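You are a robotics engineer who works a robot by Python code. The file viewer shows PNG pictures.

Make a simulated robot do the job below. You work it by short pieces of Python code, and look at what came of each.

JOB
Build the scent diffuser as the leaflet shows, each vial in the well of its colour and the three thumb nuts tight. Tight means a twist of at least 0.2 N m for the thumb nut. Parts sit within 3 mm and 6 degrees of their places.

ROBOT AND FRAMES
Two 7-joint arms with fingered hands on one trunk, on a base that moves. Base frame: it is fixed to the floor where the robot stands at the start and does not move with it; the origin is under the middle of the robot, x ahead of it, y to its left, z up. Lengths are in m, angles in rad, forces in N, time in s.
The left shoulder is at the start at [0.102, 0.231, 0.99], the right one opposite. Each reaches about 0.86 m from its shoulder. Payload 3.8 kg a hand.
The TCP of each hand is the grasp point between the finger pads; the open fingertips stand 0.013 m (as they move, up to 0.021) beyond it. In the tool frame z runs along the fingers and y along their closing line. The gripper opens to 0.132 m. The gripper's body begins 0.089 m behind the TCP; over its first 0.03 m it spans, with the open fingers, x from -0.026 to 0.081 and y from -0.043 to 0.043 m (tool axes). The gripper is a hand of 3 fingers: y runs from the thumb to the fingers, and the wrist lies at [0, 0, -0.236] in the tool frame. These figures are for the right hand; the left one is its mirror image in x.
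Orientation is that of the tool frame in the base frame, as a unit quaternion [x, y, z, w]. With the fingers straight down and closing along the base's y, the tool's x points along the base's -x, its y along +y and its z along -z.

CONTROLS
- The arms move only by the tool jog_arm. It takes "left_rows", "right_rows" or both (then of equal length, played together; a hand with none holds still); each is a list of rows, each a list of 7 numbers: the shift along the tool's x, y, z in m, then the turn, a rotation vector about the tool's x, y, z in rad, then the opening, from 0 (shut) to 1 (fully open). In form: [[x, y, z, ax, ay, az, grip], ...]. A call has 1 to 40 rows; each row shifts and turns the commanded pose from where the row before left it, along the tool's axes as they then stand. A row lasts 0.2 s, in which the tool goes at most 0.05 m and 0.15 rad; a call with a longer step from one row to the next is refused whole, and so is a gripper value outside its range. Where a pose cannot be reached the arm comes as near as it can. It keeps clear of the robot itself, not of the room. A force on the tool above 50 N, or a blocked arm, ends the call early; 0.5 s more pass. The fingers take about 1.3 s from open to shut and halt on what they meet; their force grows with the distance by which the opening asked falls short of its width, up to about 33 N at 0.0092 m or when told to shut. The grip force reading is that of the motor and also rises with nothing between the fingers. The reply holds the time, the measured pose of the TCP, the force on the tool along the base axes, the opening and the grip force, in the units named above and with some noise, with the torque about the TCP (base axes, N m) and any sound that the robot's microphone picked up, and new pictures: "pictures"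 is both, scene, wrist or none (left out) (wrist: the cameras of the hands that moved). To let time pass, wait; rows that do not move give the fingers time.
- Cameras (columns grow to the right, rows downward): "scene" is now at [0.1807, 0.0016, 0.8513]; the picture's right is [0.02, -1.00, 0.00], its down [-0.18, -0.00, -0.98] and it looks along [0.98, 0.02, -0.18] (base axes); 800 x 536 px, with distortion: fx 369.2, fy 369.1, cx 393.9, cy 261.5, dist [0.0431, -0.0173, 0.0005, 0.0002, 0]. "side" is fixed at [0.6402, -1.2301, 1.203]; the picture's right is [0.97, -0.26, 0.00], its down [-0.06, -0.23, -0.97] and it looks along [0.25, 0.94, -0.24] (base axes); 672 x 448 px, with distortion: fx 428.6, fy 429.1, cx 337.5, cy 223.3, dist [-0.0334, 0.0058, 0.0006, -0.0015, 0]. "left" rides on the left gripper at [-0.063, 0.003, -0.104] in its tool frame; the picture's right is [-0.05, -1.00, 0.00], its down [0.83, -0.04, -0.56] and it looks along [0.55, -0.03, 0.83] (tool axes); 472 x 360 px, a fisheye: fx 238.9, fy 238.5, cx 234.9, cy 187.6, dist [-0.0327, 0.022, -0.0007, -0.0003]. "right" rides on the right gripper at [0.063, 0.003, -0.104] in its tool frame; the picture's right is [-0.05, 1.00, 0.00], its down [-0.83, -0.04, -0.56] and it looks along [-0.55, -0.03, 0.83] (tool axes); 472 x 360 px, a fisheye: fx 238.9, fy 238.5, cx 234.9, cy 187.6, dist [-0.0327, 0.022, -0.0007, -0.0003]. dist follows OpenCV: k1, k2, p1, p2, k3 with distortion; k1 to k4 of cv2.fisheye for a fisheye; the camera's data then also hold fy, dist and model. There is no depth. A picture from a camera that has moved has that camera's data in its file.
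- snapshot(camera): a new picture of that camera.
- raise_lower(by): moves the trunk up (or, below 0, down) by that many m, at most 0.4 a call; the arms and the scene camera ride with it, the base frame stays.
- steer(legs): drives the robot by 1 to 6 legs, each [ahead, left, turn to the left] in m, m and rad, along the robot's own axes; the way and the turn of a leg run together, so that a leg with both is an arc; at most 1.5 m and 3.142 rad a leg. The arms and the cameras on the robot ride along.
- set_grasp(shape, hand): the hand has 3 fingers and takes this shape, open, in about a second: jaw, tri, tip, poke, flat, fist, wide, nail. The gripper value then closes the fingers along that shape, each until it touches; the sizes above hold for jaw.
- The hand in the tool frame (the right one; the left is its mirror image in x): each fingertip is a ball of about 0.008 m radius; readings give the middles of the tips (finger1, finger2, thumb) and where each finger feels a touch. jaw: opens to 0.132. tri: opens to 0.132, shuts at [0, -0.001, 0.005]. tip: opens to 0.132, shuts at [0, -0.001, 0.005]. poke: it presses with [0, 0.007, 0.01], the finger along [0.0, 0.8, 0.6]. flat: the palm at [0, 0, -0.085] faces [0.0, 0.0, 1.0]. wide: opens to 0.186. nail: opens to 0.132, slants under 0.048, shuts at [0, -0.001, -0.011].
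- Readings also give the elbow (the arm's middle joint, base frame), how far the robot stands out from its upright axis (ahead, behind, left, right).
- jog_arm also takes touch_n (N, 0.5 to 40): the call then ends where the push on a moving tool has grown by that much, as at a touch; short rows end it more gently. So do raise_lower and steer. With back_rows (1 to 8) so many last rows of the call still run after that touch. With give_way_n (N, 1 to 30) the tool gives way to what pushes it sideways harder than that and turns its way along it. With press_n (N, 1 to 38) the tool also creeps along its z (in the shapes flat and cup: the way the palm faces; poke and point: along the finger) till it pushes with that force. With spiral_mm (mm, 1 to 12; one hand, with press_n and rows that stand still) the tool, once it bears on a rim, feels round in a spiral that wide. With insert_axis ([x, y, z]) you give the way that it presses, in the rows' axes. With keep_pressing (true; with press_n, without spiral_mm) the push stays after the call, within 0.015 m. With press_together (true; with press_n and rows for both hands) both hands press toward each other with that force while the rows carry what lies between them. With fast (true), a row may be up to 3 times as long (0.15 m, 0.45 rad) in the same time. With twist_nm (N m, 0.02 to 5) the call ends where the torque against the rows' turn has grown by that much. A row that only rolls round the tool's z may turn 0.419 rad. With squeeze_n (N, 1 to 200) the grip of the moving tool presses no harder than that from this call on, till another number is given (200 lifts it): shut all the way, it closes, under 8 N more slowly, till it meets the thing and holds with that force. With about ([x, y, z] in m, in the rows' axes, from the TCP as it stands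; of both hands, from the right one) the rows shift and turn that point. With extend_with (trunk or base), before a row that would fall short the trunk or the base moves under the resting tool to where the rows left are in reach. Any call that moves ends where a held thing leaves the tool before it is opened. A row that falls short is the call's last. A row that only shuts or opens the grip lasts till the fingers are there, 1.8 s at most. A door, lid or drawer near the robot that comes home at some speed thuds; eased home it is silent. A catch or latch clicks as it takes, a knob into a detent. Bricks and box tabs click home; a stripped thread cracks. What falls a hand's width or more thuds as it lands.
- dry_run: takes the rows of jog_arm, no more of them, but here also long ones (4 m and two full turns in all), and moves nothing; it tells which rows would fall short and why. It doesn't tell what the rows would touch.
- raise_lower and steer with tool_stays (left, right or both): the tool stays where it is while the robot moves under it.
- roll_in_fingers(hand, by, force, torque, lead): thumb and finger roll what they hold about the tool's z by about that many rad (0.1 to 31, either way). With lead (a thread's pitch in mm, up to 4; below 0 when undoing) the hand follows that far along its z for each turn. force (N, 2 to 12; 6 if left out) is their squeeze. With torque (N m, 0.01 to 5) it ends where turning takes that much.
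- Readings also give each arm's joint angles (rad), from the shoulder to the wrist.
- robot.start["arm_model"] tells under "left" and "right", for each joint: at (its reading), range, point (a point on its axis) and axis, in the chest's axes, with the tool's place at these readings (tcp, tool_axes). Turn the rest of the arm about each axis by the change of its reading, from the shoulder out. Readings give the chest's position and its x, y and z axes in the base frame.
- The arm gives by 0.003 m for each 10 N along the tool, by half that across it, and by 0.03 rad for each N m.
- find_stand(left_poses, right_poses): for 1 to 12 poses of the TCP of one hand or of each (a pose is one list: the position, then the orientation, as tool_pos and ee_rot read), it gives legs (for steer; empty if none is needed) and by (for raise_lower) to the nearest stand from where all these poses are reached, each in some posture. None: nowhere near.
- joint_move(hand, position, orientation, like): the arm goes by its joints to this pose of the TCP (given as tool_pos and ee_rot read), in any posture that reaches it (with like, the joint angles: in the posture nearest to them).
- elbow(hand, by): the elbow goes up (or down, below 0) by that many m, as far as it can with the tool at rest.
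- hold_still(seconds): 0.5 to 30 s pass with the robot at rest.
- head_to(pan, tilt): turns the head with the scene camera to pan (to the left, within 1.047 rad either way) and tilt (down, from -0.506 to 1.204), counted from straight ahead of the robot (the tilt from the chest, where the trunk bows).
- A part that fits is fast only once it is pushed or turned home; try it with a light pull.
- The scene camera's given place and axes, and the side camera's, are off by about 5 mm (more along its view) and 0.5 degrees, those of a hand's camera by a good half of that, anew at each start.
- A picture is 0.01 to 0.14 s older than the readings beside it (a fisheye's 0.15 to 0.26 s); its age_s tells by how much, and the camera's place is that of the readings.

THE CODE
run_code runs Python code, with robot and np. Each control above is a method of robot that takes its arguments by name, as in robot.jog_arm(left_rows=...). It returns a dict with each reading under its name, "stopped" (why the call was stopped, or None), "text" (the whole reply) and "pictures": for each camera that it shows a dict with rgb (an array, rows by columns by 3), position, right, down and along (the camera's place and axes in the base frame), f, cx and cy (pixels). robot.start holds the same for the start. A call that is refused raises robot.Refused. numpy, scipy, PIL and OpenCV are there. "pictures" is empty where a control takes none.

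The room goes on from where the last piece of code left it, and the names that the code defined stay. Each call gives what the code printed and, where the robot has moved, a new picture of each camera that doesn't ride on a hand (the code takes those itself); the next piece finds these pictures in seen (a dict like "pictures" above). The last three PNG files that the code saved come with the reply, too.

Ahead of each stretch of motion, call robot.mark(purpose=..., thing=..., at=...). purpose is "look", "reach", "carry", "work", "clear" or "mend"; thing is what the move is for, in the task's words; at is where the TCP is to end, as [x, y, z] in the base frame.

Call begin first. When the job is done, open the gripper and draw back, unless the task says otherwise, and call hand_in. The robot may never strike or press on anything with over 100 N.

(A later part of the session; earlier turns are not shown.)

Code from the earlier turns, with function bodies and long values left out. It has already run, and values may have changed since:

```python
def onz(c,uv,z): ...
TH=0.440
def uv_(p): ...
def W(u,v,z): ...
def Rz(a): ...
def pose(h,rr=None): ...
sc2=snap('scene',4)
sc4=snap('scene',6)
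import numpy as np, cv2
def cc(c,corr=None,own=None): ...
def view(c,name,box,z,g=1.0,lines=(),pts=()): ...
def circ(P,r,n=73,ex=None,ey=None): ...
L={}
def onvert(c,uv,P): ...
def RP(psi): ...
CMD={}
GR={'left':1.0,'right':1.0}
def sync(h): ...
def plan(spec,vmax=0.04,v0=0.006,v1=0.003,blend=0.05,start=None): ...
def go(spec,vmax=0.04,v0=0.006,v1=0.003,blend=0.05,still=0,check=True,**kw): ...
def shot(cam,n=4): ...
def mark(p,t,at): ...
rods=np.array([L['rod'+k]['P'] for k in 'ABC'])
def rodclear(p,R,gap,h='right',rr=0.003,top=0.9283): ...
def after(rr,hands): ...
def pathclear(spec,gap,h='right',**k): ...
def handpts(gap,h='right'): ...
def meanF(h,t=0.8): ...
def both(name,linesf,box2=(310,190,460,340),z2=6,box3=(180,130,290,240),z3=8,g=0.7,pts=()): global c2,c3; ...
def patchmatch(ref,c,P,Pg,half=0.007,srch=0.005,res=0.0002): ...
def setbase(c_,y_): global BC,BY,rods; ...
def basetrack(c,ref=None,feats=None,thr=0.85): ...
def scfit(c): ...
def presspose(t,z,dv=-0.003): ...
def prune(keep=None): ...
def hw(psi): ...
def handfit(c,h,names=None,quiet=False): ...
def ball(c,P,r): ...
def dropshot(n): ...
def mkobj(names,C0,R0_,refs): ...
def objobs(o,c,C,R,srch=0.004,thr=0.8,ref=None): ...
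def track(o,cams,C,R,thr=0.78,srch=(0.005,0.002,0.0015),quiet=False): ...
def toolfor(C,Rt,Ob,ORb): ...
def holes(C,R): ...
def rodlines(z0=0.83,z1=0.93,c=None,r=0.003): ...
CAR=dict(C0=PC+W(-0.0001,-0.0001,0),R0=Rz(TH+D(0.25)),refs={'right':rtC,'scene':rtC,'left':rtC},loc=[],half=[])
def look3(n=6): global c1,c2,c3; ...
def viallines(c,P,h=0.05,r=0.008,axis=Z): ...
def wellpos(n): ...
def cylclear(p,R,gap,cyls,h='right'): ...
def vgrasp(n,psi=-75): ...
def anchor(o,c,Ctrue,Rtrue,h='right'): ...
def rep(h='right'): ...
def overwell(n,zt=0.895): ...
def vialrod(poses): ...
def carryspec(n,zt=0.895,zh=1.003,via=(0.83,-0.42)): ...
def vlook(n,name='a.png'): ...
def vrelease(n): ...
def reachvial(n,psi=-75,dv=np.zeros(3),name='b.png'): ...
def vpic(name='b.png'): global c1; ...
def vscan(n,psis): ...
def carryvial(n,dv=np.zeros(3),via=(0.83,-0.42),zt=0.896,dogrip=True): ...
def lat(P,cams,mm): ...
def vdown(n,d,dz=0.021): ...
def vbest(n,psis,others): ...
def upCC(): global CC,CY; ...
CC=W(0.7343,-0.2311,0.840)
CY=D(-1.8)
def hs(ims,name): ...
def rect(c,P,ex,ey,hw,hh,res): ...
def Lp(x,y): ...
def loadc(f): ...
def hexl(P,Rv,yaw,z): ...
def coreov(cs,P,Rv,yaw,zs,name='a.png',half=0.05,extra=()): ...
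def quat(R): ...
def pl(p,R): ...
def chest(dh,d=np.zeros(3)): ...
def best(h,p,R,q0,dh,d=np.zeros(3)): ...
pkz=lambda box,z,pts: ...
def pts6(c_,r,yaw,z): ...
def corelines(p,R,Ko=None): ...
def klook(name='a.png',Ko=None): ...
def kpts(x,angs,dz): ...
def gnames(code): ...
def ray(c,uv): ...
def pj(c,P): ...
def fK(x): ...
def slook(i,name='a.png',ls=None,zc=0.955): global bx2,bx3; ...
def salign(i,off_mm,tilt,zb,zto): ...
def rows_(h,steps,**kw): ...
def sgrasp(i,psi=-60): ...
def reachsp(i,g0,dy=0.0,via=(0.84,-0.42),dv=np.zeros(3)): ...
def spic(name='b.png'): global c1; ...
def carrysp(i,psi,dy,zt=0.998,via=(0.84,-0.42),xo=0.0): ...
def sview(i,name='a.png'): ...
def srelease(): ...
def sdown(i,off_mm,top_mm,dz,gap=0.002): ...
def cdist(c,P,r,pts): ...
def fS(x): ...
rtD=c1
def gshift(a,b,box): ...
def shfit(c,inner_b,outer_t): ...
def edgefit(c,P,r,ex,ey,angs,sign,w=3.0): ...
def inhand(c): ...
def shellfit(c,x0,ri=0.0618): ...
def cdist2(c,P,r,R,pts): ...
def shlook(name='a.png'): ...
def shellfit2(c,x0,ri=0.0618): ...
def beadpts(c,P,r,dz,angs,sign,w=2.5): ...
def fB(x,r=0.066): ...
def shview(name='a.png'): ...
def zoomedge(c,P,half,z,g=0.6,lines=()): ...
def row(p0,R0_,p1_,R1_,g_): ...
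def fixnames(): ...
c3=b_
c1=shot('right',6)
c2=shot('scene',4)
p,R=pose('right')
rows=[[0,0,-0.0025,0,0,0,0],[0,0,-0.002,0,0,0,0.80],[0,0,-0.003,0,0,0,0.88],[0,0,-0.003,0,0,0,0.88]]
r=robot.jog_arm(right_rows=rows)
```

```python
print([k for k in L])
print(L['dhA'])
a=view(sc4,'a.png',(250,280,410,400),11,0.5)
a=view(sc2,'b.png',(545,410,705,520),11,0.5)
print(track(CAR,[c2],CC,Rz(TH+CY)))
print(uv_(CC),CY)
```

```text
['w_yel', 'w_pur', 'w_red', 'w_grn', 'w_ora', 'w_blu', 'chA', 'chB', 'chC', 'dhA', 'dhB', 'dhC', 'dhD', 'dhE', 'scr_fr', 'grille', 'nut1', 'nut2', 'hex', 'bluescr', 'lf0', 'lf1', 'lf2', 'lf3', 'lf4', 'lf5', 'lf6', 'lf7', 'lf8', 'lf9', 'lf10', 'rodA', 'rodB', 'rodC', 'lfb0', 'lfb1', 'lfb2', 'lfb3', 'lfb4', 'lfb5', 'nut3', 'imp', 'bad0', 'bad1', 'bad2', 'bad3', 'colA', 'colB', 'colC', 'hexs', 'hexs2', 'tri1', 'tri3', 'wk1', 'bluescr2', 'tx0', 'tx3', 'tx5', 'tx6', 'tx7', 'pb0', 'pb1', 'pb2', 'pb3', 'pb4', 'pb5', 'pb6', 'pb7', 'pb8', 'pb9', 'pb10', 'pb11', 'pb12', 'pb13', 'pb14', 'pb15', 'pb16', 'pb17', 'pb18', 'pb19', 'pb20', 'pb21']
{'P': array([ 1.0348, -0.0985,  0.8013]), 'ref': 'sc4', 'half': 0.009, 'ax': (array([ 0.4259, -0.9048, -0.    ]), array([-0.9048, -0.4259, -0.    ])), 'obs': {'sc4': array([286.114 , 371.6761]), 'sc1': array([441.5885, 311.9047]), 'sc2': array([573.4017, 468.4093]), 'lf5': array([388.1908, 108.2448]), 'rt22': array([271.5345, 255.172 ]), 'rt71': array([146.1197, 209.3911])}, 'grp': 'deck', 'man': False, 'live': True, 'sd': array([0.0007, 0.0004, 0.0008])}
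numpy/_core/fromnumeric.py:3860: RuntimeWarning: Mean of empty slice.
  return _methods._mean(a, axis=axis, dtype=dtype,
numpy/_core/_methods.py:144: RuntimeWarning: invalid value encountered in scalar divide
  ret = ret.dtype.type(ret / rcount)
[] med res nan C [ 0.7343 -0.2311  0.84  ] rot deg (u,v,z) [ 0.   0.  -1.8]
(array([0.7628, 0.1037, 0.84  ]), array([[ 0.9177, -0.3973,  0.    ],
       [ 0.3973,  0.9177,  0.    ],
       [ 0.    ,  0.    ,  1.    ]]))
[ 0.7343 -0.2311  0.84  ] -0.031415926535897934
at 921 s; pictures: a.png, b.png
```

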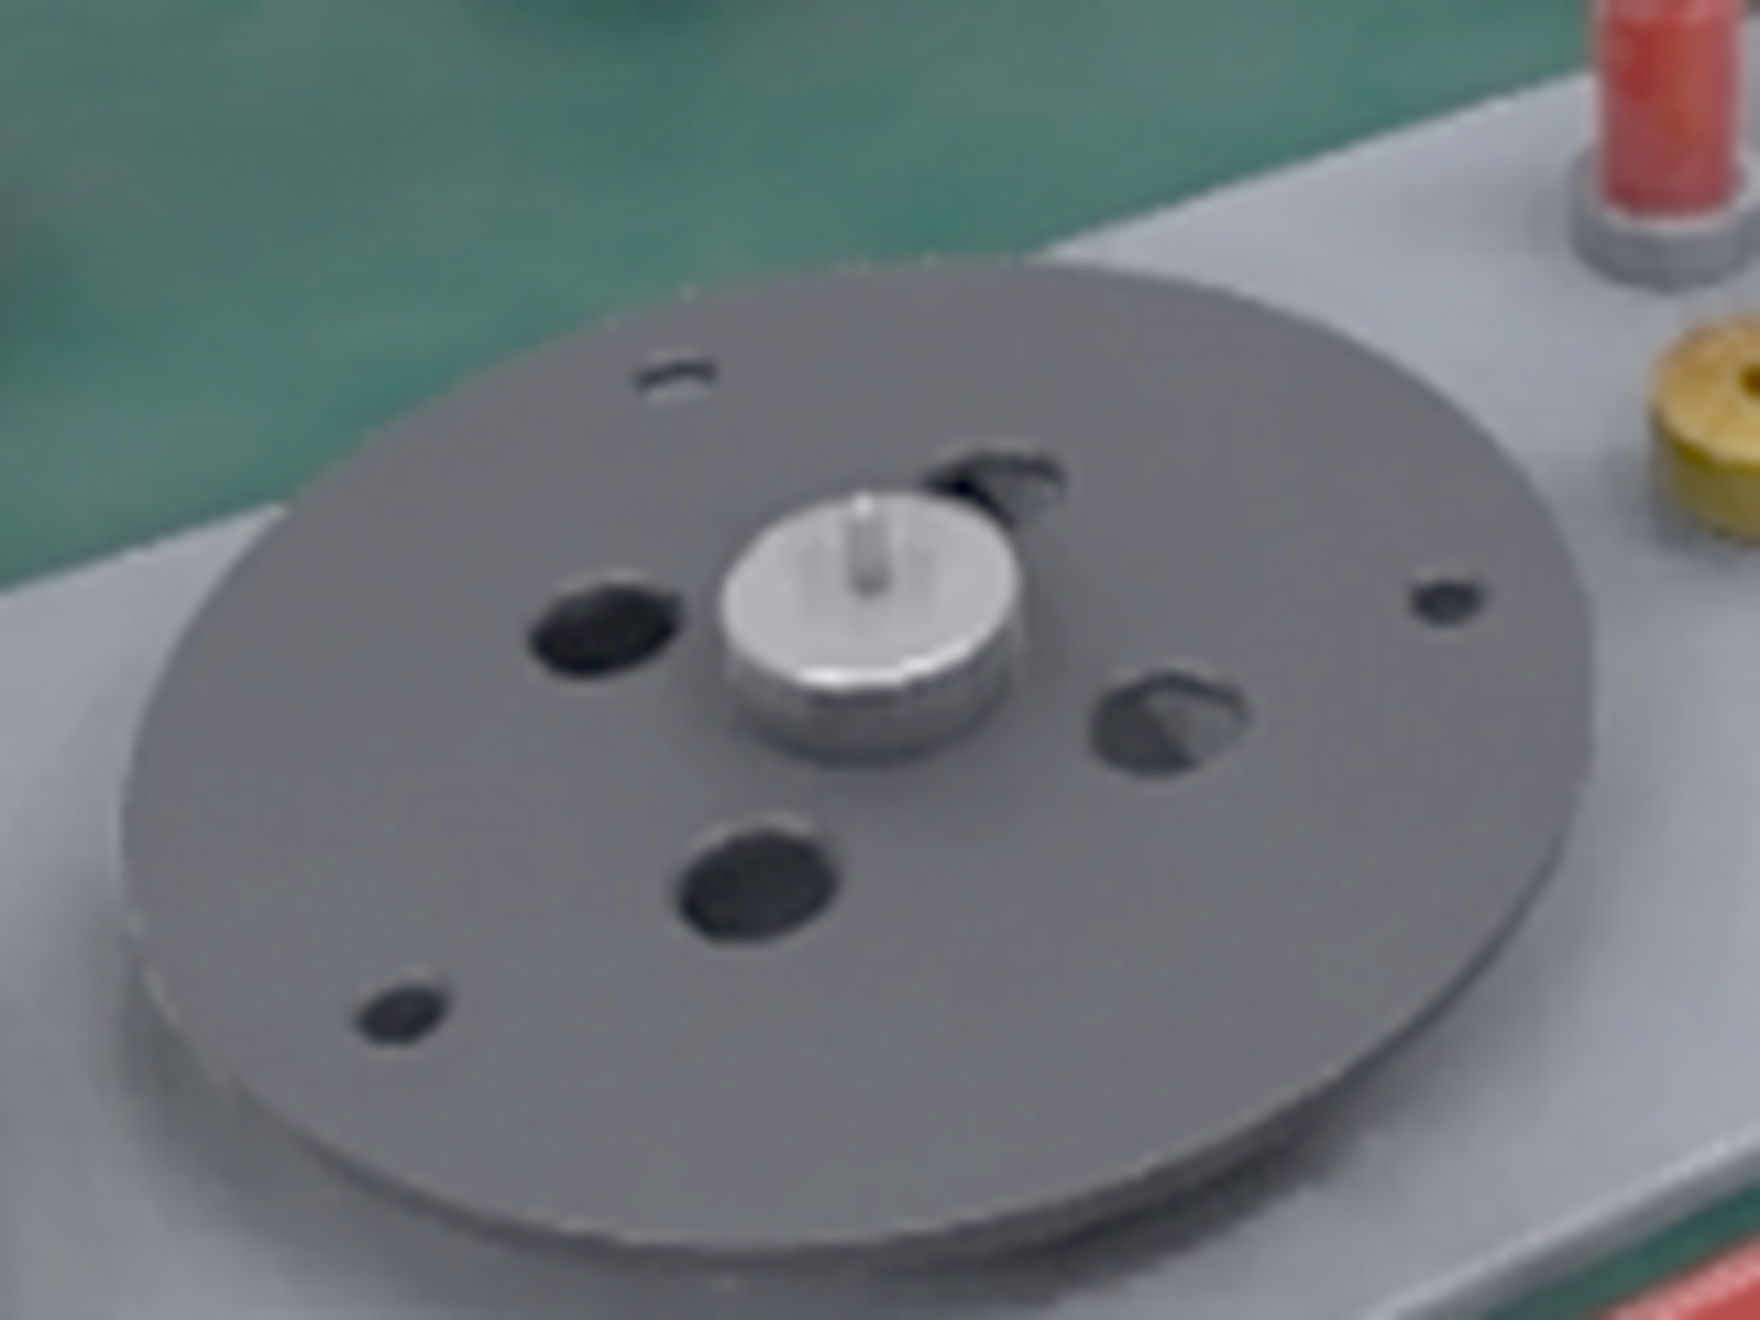

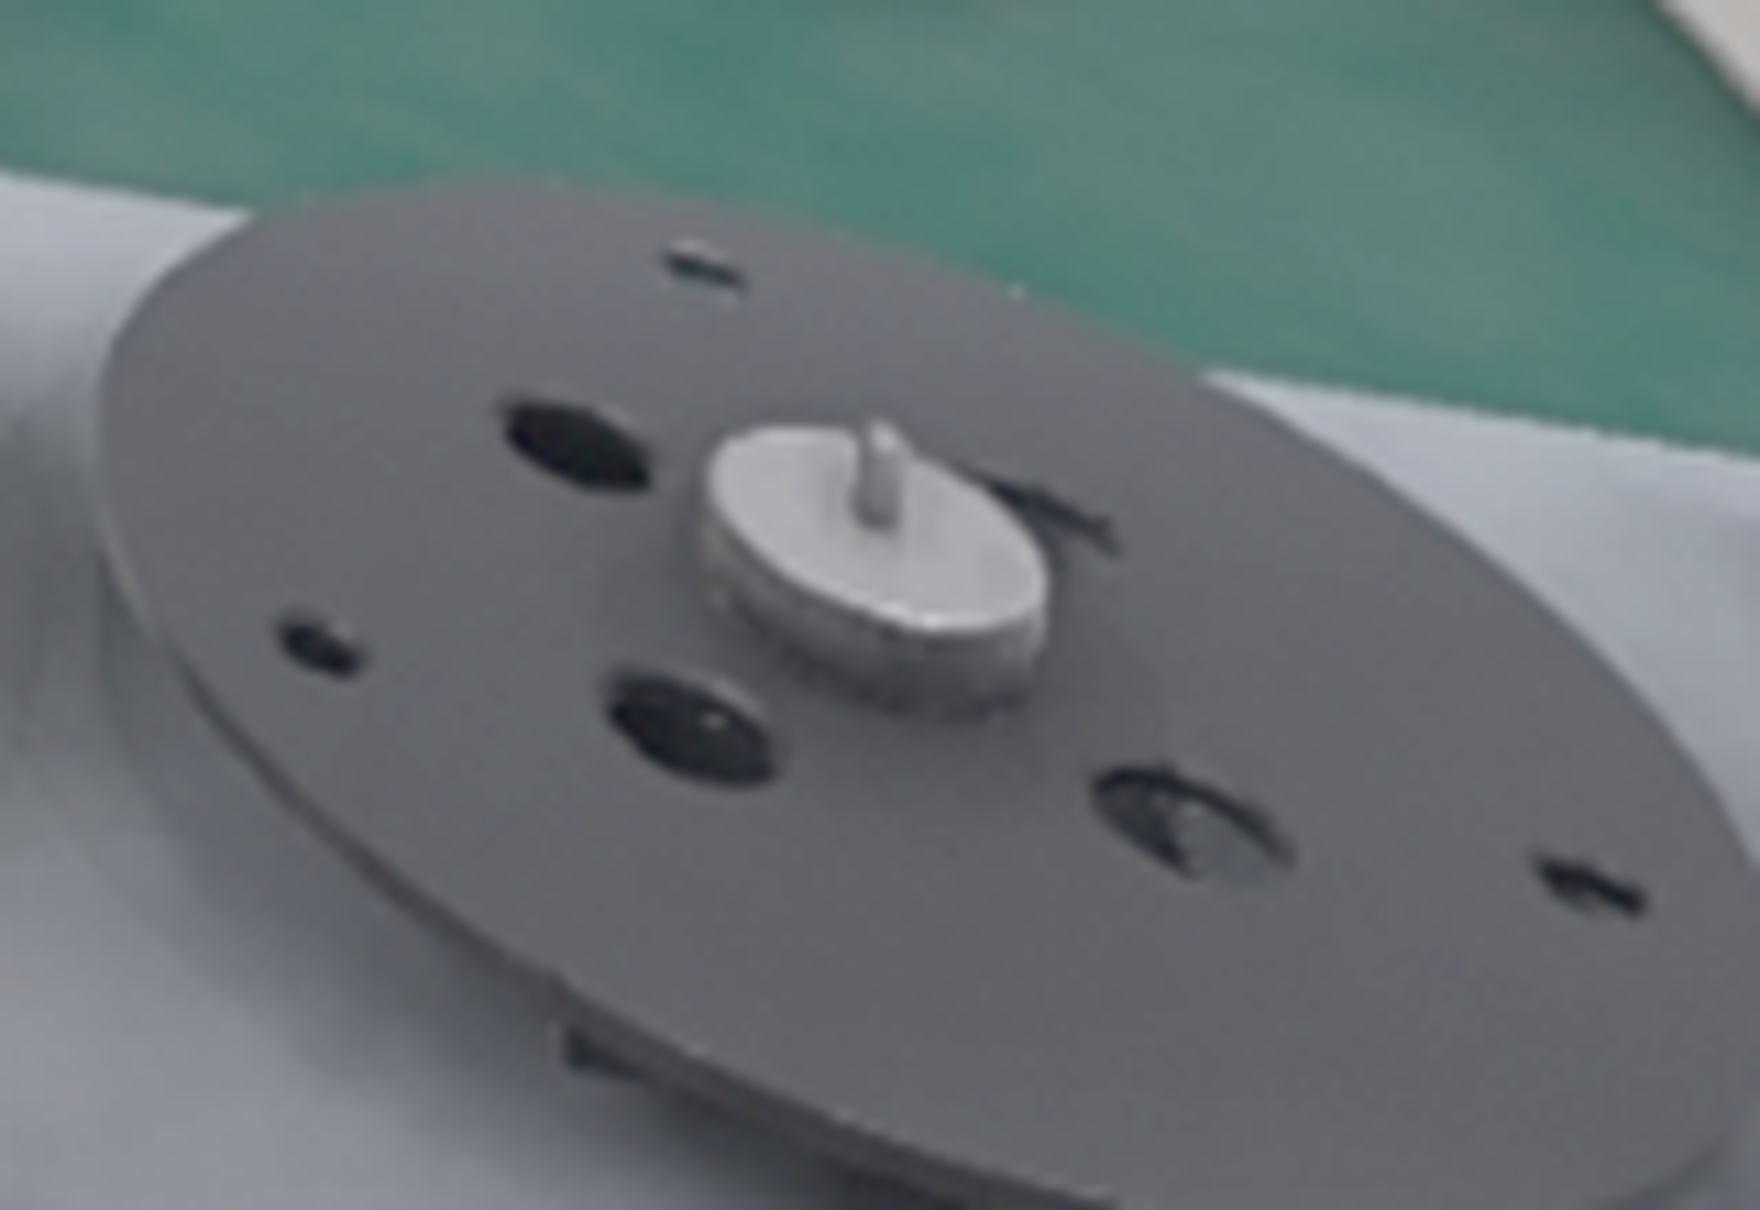

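```python
for k in ('dhA','dhB','dhC','dhD','dhE','nut1','nut2','nut3','imp','grille'):
    print(k,uv_(L[k]['P']).round(4),L[k]['sd'],list(L[k]['obs']))
from scipy.optimize import least_squares
b4=(250,280,410,400); b2=(545,410,705,520)
rim4=pkz(b4,11,[(125,830),(180,640),(285,510),(470,380),(690,295),(950,260),(1200,290),(1420,385),(1560,540),(1595,680),(1560,850),(1400,1025),(1150,1170),(900,1235),(720,1245),(500,1205),(300,1110),(170,1000)])
rim2=pkz(b2,11,[(100,400),(150,290),(250,215),(500,178),(800,225),(1010,292),(1210,375),(1450,510),(1650,680),(120,570),(300,800),(560,985),(850,1115)])
def fitc(obs,z0,fixz=False):
    def f(x):
        e=[]
        for c,px in obs:
            P=np.array([onz(cc(c),q,z0 if fixz else x[3]) for q in px]).reshape(-1,3)
            e+=list(np.hypot(P[:,0]-x[0],P[:,1]-x[1])-x[2])
        return np.array(e+[1e-4*(x[3]-z0)])
    P=np.array([onz(cc(obs[0][0]),q,z0) for q in obs[0][1]]).reshape(-1,3)
    s=least_squares(f,[P[:,0].mean(),P[:,1].mean(),0.02,z0])
    print('uv',uv_(np.array([s.x[0],s.x[1],s.x[3]])).round(4),'r',round(s.x[2],4),'rms',np.sqrt((s.fun**2).mean()).round(5))
    return np.array([s.x[0],s.x[1],s.x[3]]),s.x[2]
DC,DR=fitc([(sc4,rim4),(sc2,rim2)],0.8013,True)
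fitc([(sc4,rim4)],0.8013,True);fitc([(sc2,rim2)],0.8013,True)
m4=pkz(b4,11,[(722,605),(770,525),(900,490),(990,520),(1018,580),(970,650),(850,688),(755,665)])
m2=pkz(b2,11,[(708,475),(740,435),(810,425),(940,470),(1030,545),(1045,590),(980,630),(880,615),(760,550)])
for z in (0.810,0.812):
    fitc([(sc4,m4)],z,True);fitc([(sc2,m2)],z,True)
for c,b,pts in ((sc4,b4,[(403,1013),(678,378),(1446,601)]),(sc2,b2,[(320,648),(705,268),(1590,884)])):
    print([uv_(onz(cc(c),q,0.8013).ravel()).round(4) for q in pkz(b,11,pts)])
print(uv_(onvert(cc(sc4),pkz(b4,11,[(866,505)])[0],DC)) if True else '')
print([ (uv_(r_)-uv_(CC)).round(4) for r_ in rods])
```

```text
dhA [ 0.8943 -0.5299  0.8013] [0.0007 0.0004 0.0008] ['sc4', 'sc1', 'sc2', 'lf5', 'rt22', 'rt71']
dhB [ 0.9639 -0.5781  0.8017] [0.0008 0.0005 0.0009] ['sc4', 'sc2', 'lf5', 'rt5', 'rt71']
dhC [ 0.8953 -0.6279  0.801 ] [0.0008 0.0004 0.0009] ['sc4', 'sc2', 'rt5', 'rt52']
dhD [ 0.8936 -0.5596  0.8013] [0.0006 0.0004 0.0007] ['sc4', 'sc2', 'lf5', 'rt5', 'sd5', 'sd6', 'sd14', 'rt22', 'rt52', 'rt71']
dhE [ 0.9316 -0.5593  0.8013] [0.0007 0.0004 0.0008] ['sc4', 'sc2', 'lf5', 'rt5', 'rt22', 'rt52', 'rt71']
nut1 [ 0.9091 -0.673   0.7995] [0.0008 0.0004 0.0008] ['sc4', 'sc2', 'lf5', 'rt5']
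nut2 [ 0.875  -0.7257  0.7991] [0.0009 0.0006 0.001 ] ['sc4', 'lf5', 'rt5', 'rt71']
nut3 [ 0.9238 -0.9153  0.797 ] [0.001  0.0007 0.0019] ['rt11', 'rt5', 'rt18']
imp [ 0.8835 -0.8545  0.8001] [0.0032 0.0111 0.1929] ['rt11', 'rt18']
grille [ 1.056  -0.4903  0.7918] [0.0009 0.0006 0.0009] ['sc4', 'sc2', 'sc3', 'lf5', 'rt71']
uv [ 0.9126 -0.5789  0.8013] r 0.065 rms 0.00077
uv [ 0.9124 -0.5787  0.8013] r 0.0646 rms 0.00049
uv [ 0.9124 -0.5793  0.8013] r 0.0655 rms 0.00078
uv [ 0.9143 -0.5793  0.81  ] r 0.0134 rms 0.0002
uv [ 0.9145 -0.5794  0.81  ] r 0.0132 rms 0.00021
uv [ 0.9119 -0.5785  0.812 ] r 0.0133 rms 0.00019
uv [ 0.9115 -0.5784  0.812 ] r 0.0131 rms 0.00021
[array([ 0.8943, -0.5299,  0.8013]), array([ 0.9644, -0.5786,  0.8013]), array([ 0.8947, -0.6275,  0.8013])]
[array([ 0.8945, -0.5301,  0.8013]), array([ 0.9653, -0.5789,  0.8013]), array([ 0.8952, -0.6282,  0.8013])]
[ 0.9127 -0.5785  0.8193]
[array([-0.0159,  0.0497,  0.088 ]), array([ 0.0526, -0.001 ,  0.088 ]), array([-0.0185, -0.048 ,  0.088 ])]
at 921 s; pictures: none, as the robot has not moved
```

```python
look3()
ims=[]
for c,zm,hw in ((c2,14,22),(c3,14,22),(c1,10,31)):
    row_=[]
    for r_ in rods:
        P=r_.copy(); P[2]=0.930
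        q=pj(c,P)[0]
        box=(int(q[0])-hw,int(q[1])-hw,int(q[0])+hw,int(q[1])+hw)
        P2=P.copy(); P2[2]=0.9092
        try:
            row_.append(view(c,None,box,zm,0.8,lines=[circ(P,0.003),circ(P2,0.0065)]))
        except Exception as e:
            print(e)
    ims.append(row_)
print(type(ims[0][0]))
hs(ims[0],'a.png');hs(ims[1],'b.png');hs(ims[2],'c.png')
```

```text
<class 'numpy.ndarray'>
at 928 s; pictures: a.png, b.png, c.png
```

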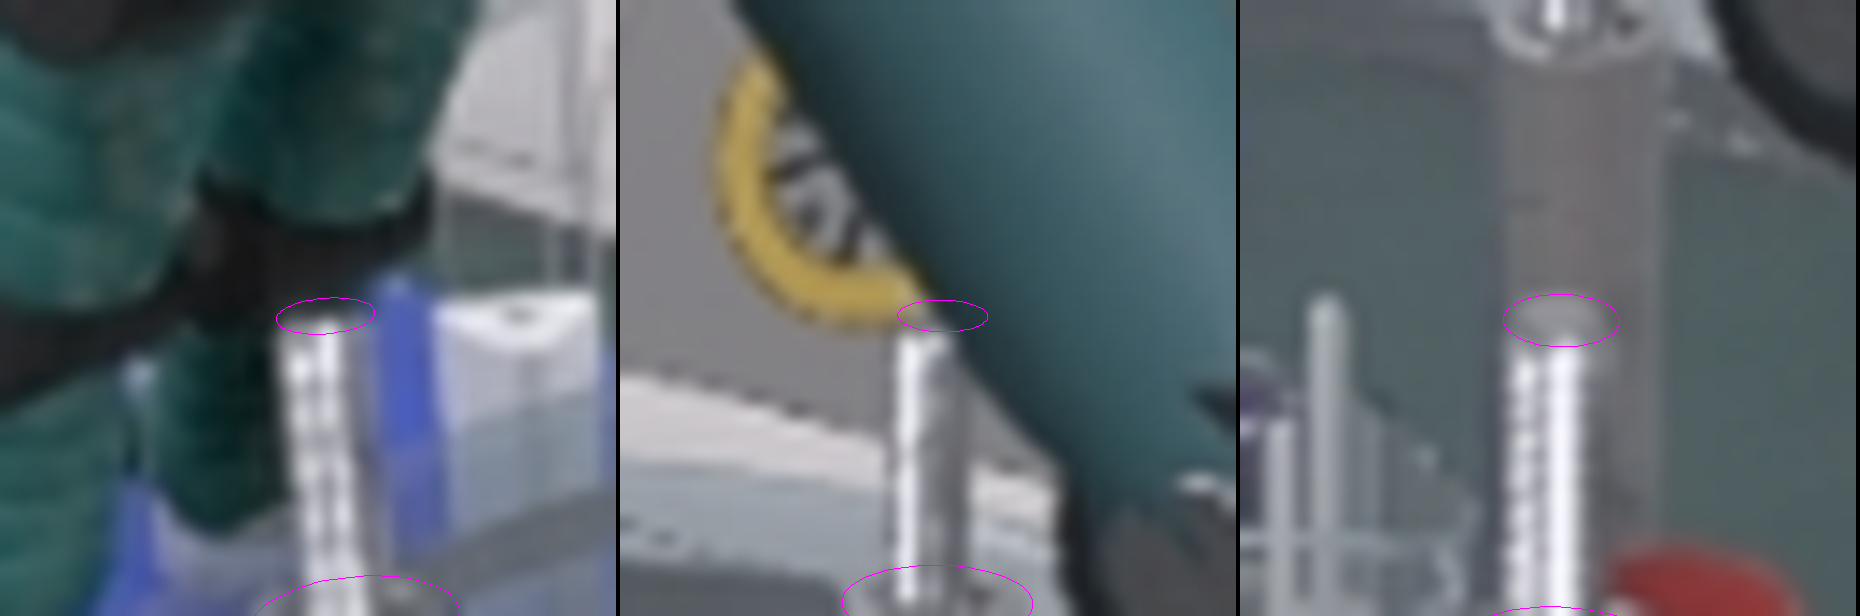

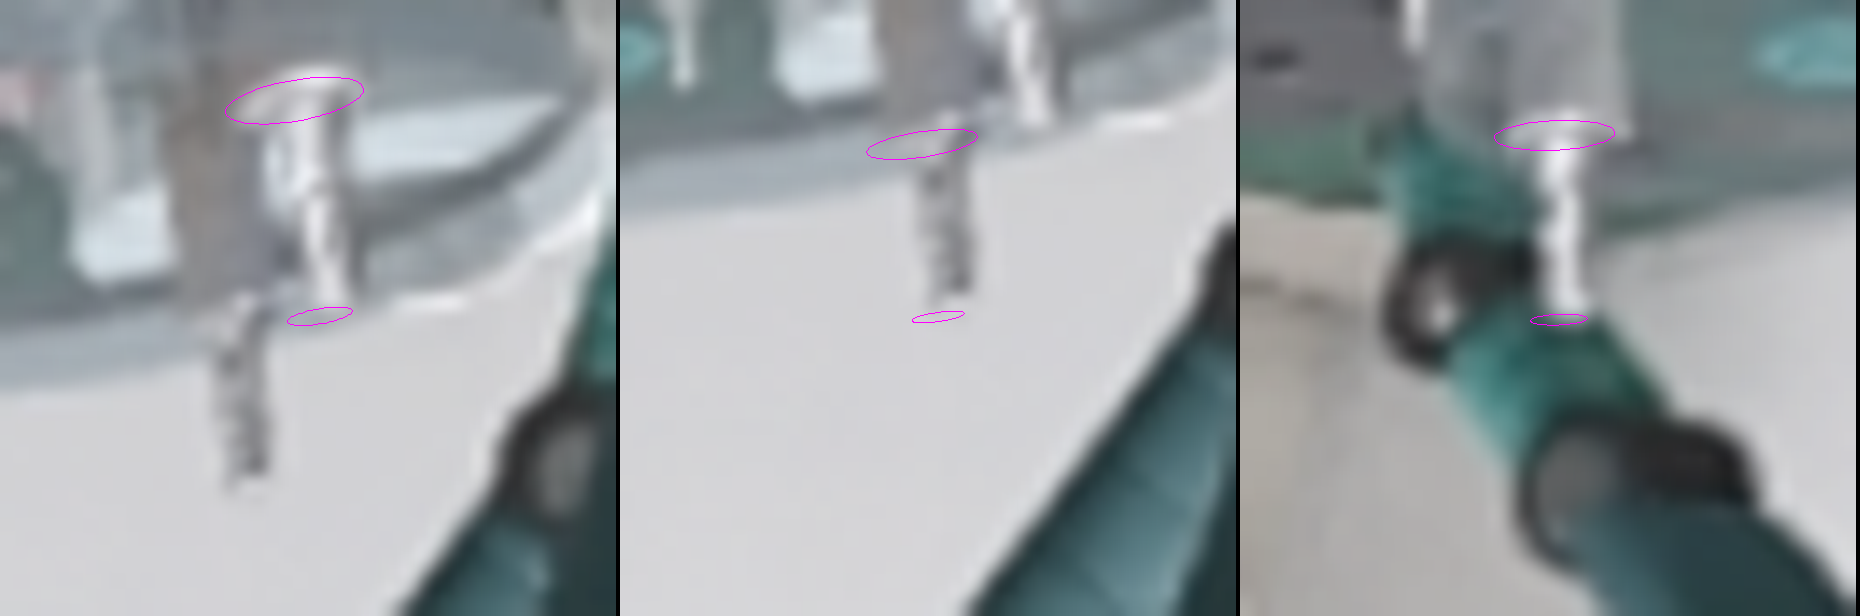

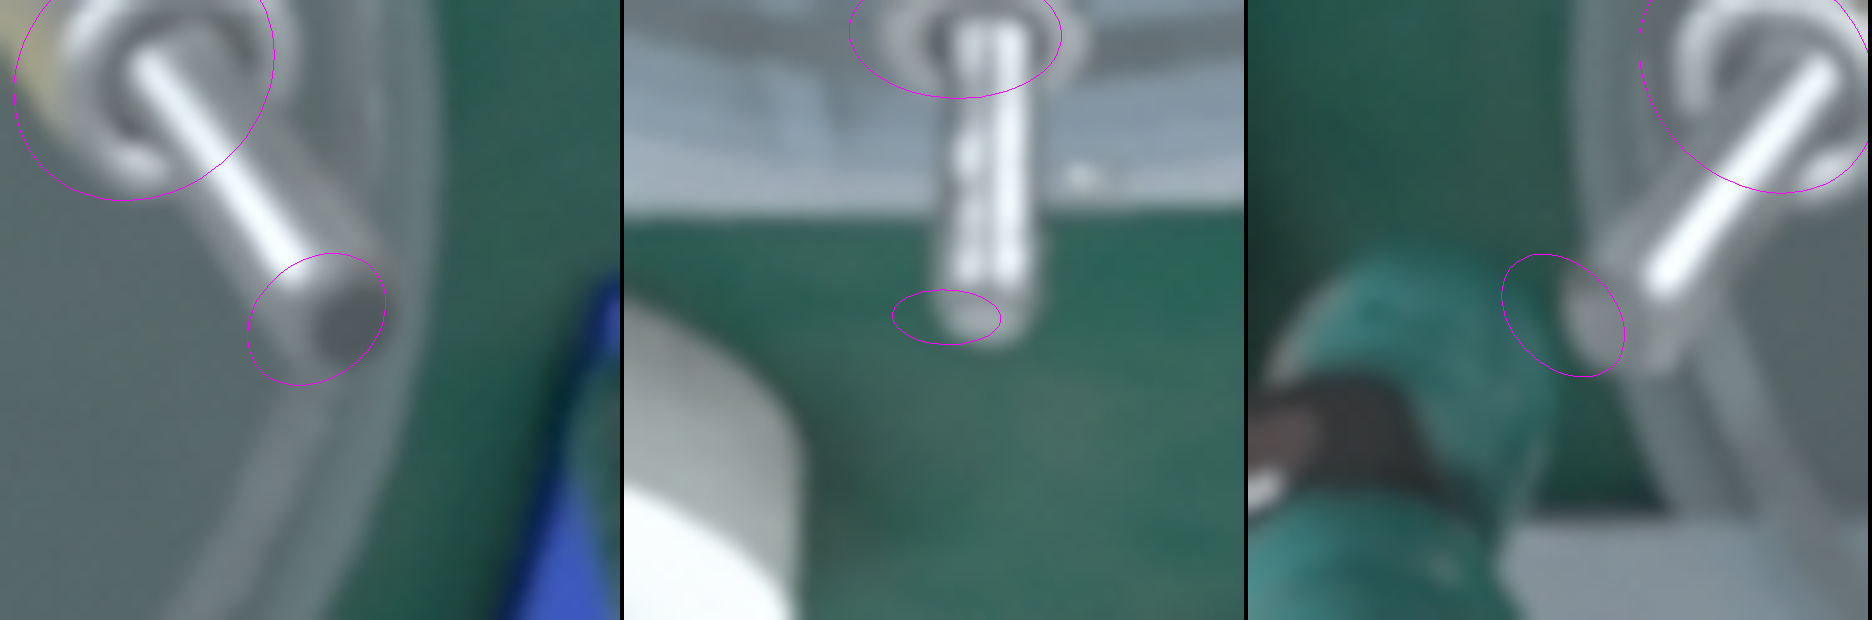

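```python
DC=W(0.9125,-0.5787,0.8013)
p,R=pose('right')
Rg=RP(np.radians(-40))
pg=DC+Rg@np.array([0,0.003,0]); pg[2]=0.804
print(uv_(pg))
mark('reach','motor deck',pg)
spec={'right':[(p+np.array([0,0,0.075]),R,0.88),(W(0.80,-0.37,0.975),RP(np.radians(-15)),0.86),(np.array([pg[0],pg[1],0.90]),Rg,0.83),(np.array([pg[0],pg[1],0.845]),Rg,0.83)]}
print(pathclear(spec,0.16))
r=go(spec,vmax=0.04,blend=0.04,still=2)
c1=shot('right',4)
a=view(c1,'a.png',(0,0,472,360),4,0.7,lines=[circ(DC,0.065),circ(DC+np.array([0,0,0.0102]),0.0132)])
print(r['right_fingertips'])
```

```text
[ 0.9144 -0.5764  0.804 ]
(17, np.float64(18.6), array([ 34.,  31.,  55.,  90., 129., 171., 212., 244., 271., 276., 274., 273.]))
right uv [ 0.9121 -0.5771  0.8454] err mm [-2.3 -0.7  0.4] mrad [ 0.  4. -2.] gap 0.156 gf 0.0 F [-0.4 -0.1 -0.4] T [ 0.02  0.04 -0.04] q [1.482, 0.993, -1.424, 1.492, 1.56, -1.3, 0.222]
[[0.0116, 0.0845, -0.0006], [-0.0117, 0.0855, -0.002], [0.0007, -0.0859, -0.003]]
at 934 s; pictures: scene, side, a.png
```

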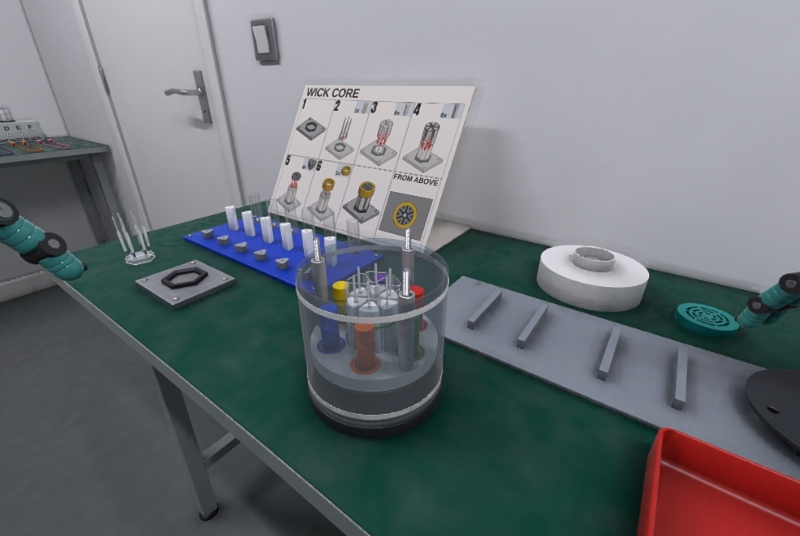

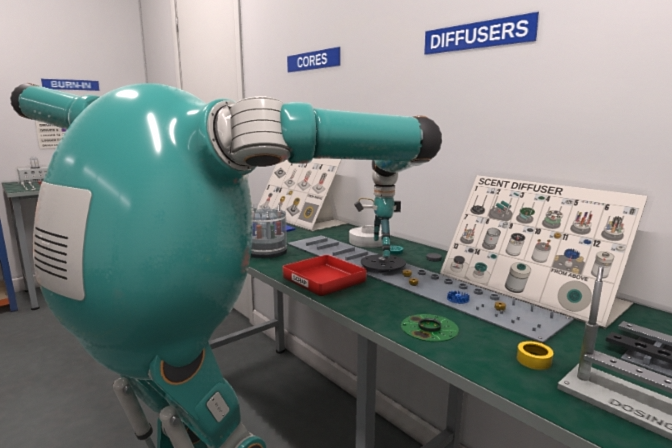

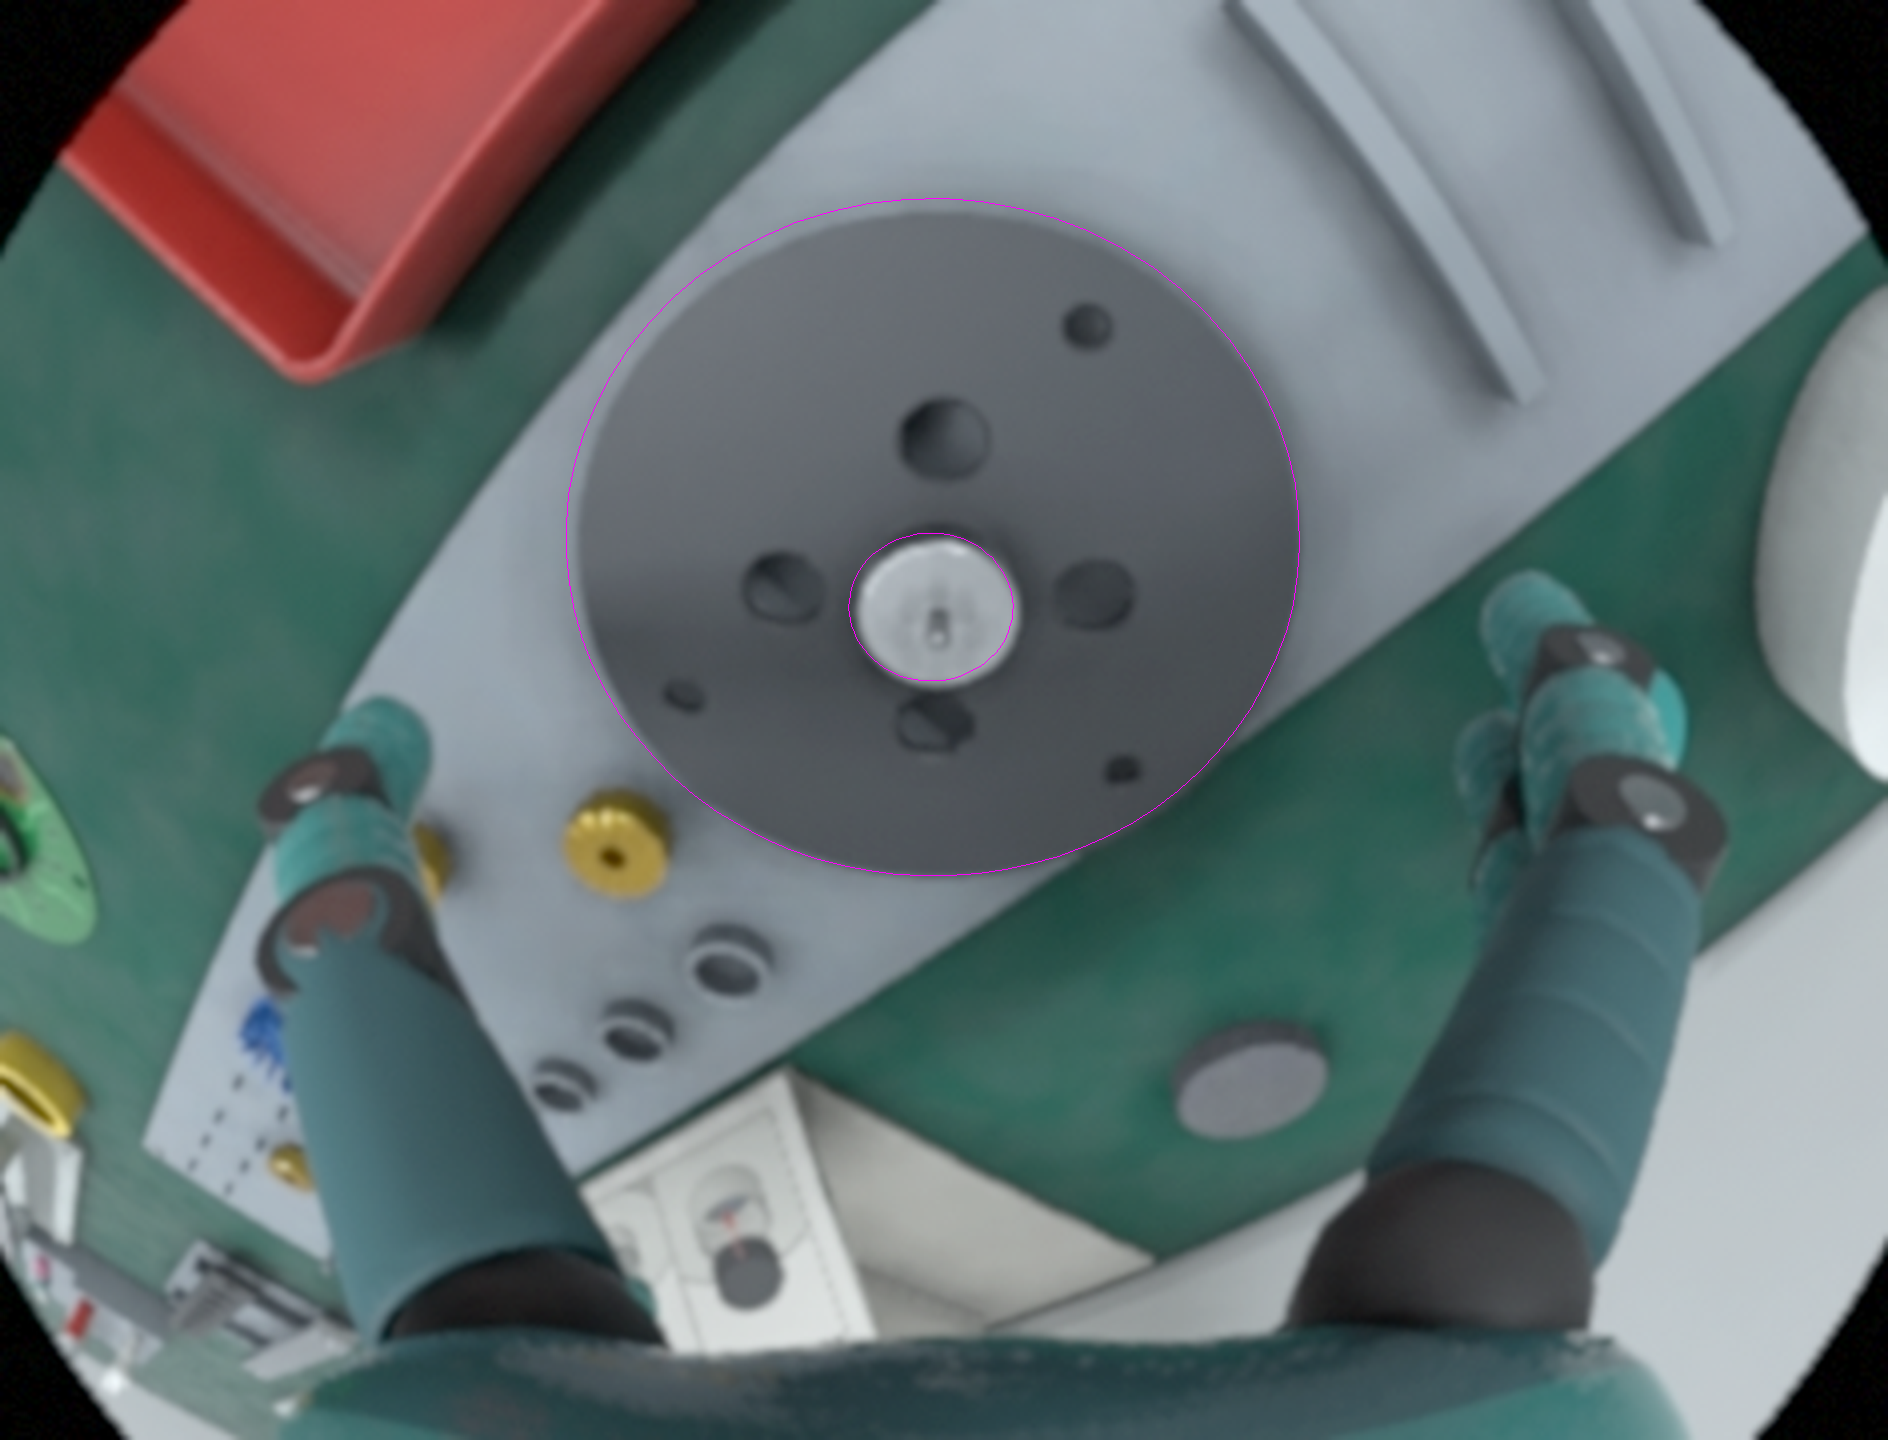

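```python
rtK=c1
bb=(0,0,472,360)
px=pkz(bb,4,[(1088,327),(1122,770),(684,695),(944,439),(1095,595),(935,722),(783,588)])
Pm=np.array([onz(cc(c1),q,0.8013).ravel() for q in px])
for q in Pm: print((uv_(q)-uv_(DC)).round(4))
# rim by edge search
import cv2
from scipy.ndimage import map_coordinates, gaussian_filter
def rimpts(c,C,r,Rm=np.eye(3),angs=np.arange(0,360,6),w=0.004,ch=None,sign=0):
    im=c['rgb'].astype(float); out=[]
    im=np.stack([gaussian_filter(im[...,k],0.6) for k in range(3)],-1)
    for a_ in np.radians(angs):
        d=Rm@np.array([np.cos(a_),np.sin(a_),0]); rr=np.linspace(r-w,r+w,41)
        q=pj(c,C[None]+rr[:,None]*d[None])
        if q[:,0].min()<1 or q[:,1].min()<1 or q[:,0].max()>im.shape[1]-2 or q[:,1].max()>im.shape[0]-2: continue
        pr=np.stack([map_coordinates(im[...,k],[q[:,1],q[:,0]],order=3) for k in range(3)],-1)
        g=np.gradient(pr,axis=0)
        g=np.linalg.norm(g,axis=1) if sign==0 else sign*g.mean(1)
        i=int(np.argmax(g[2:-2]))+2
        den=g[i-1]-2*g[i]+g[i+1]; o=0.5*(g[i-1]-g[i+1])/den if den<0 else 0
        rf=rr[i]+np.clip(o,-1,1)*(rr[1]-rr[0])
        out.append(list(pj(c,C+rf*d)[0])+[g[i],np.degrees(a_),rf])
    return np.array(out)
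e=rimpts(c1,DC,0.0645)
print(e[:,2].round(1)); print((e[:,4]*1000).round(1))
e=e[e[:,2]>2.0]
Cf,rf=fitc([(c1,e[:,:2])],0.8013,True)
e2=rimpts(c1,DC+np.array([0,0,0.0102]),0.0132,w=0.003,sign=-1)
fitc([(c1,e2[:,:2])],0.8115,True)
p,R=pose('right'); print('deck in tool',R.T@(Cf-p))
```

```text
[-0.016   0.0485  0.    ]
[0.0529 0.0004 0.    ]
[-0.0159 -0.0484  0.    ]
[-0.0174  0.0192  0.    ]
[0.0205 0.0194 0.    ]
[ 0.0204 -0.0185  0.    ]
[-0.0172 -0.0189  0.    ]
[3.  4.7 1.9 1.7 2.1 2.3 2.2 2.8 2.7 2.7 3.5 4.8 5.4 5.1 5.2 4.3 2.9 3.1 3.  3.9 3.8 4.2 4.1 4.3 5.  5.4 6.1 7.4 8.7 7.3 6.7 6.3 6.1 6.5 7.  6.8 6.3 6.  6.5
 6.4 6.6 6.  6.7 7.8 7.2 7.4 6.1 4.8 2.5 0.9 3.  4.2 4.2 4.5 5.  5.1 5.7 5.4 4.8 4. ]
[65.8 68.2 66.2 66.2 66.2 66.3 66.  67.1 65.8 65.6 65.8 65.4 65.2 65.  65.  65.  65.  64.7 64.7 64.3 64.2 63.8 63.6 64.  63.3 63.2 63.2 62.9 62.7 62.7 62.7
 62.6 62.5 62.5 62.5 62.5 62.5 62.5 62.6 62.7 63.  62.9 63.  63.1 63.3 63.4 63.8 63.9 64.  64.4 64.3 64.5 64.7 64.8 65.1 65.1 65.1 65.5 65.4 65.7]
uv [ 0.9144 -0.5787  0.8013] r 0.0643 rms 0.00035
uv [ 0.9141 -0.5786  0.8115] r 0.0129 rms 8e-05
deck in tool [-0.0029  0.0003  0.0441]
at 934 s; pictures: none, as the robot has not moved
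```

```python
p,R=pose('right')
pc,Rc=CMD['right']
tgt=pc+R@np.array([-0.0036,0.0033,0.0425])
mark('reach','motor deck',tgt)
r=go({'right':[(pc+R@np.array([-0.0036,0.0033,0.02]),Rc,0.80),(tgt,Rc,0.78)]},vmax=0.015,v1=0.003,blend=0.01,still=1)
print(r['right_fingertips'],r['right_touch'] if 'right_touch' in r else '')
c1=shot('right',4)
a=view(c1,'a.png',(0,0,472,360),4,0.7,lines=[circ(Cf,0.0643)])
```

```text
right uv [ 0.9176 -0.5758  0.8035] err mm [-1.5  0.4  1. ] mrad [ 0.  4. -2.] gap 0.1415 gf 0.0 F [-0.1  1.   1.1] T [ 0.02  0.05 -0.02] q [1.438, 0.935, -1.466, 1.408, 1.538, -1.227, 0.19]
[[0.0125, 0.0805, 0.0024], [-0.0128, 0.0804, 0.0019], [0.0002, -0.0809, -0.0002]]
at 937 s; pictures: scene, side, a.png
```

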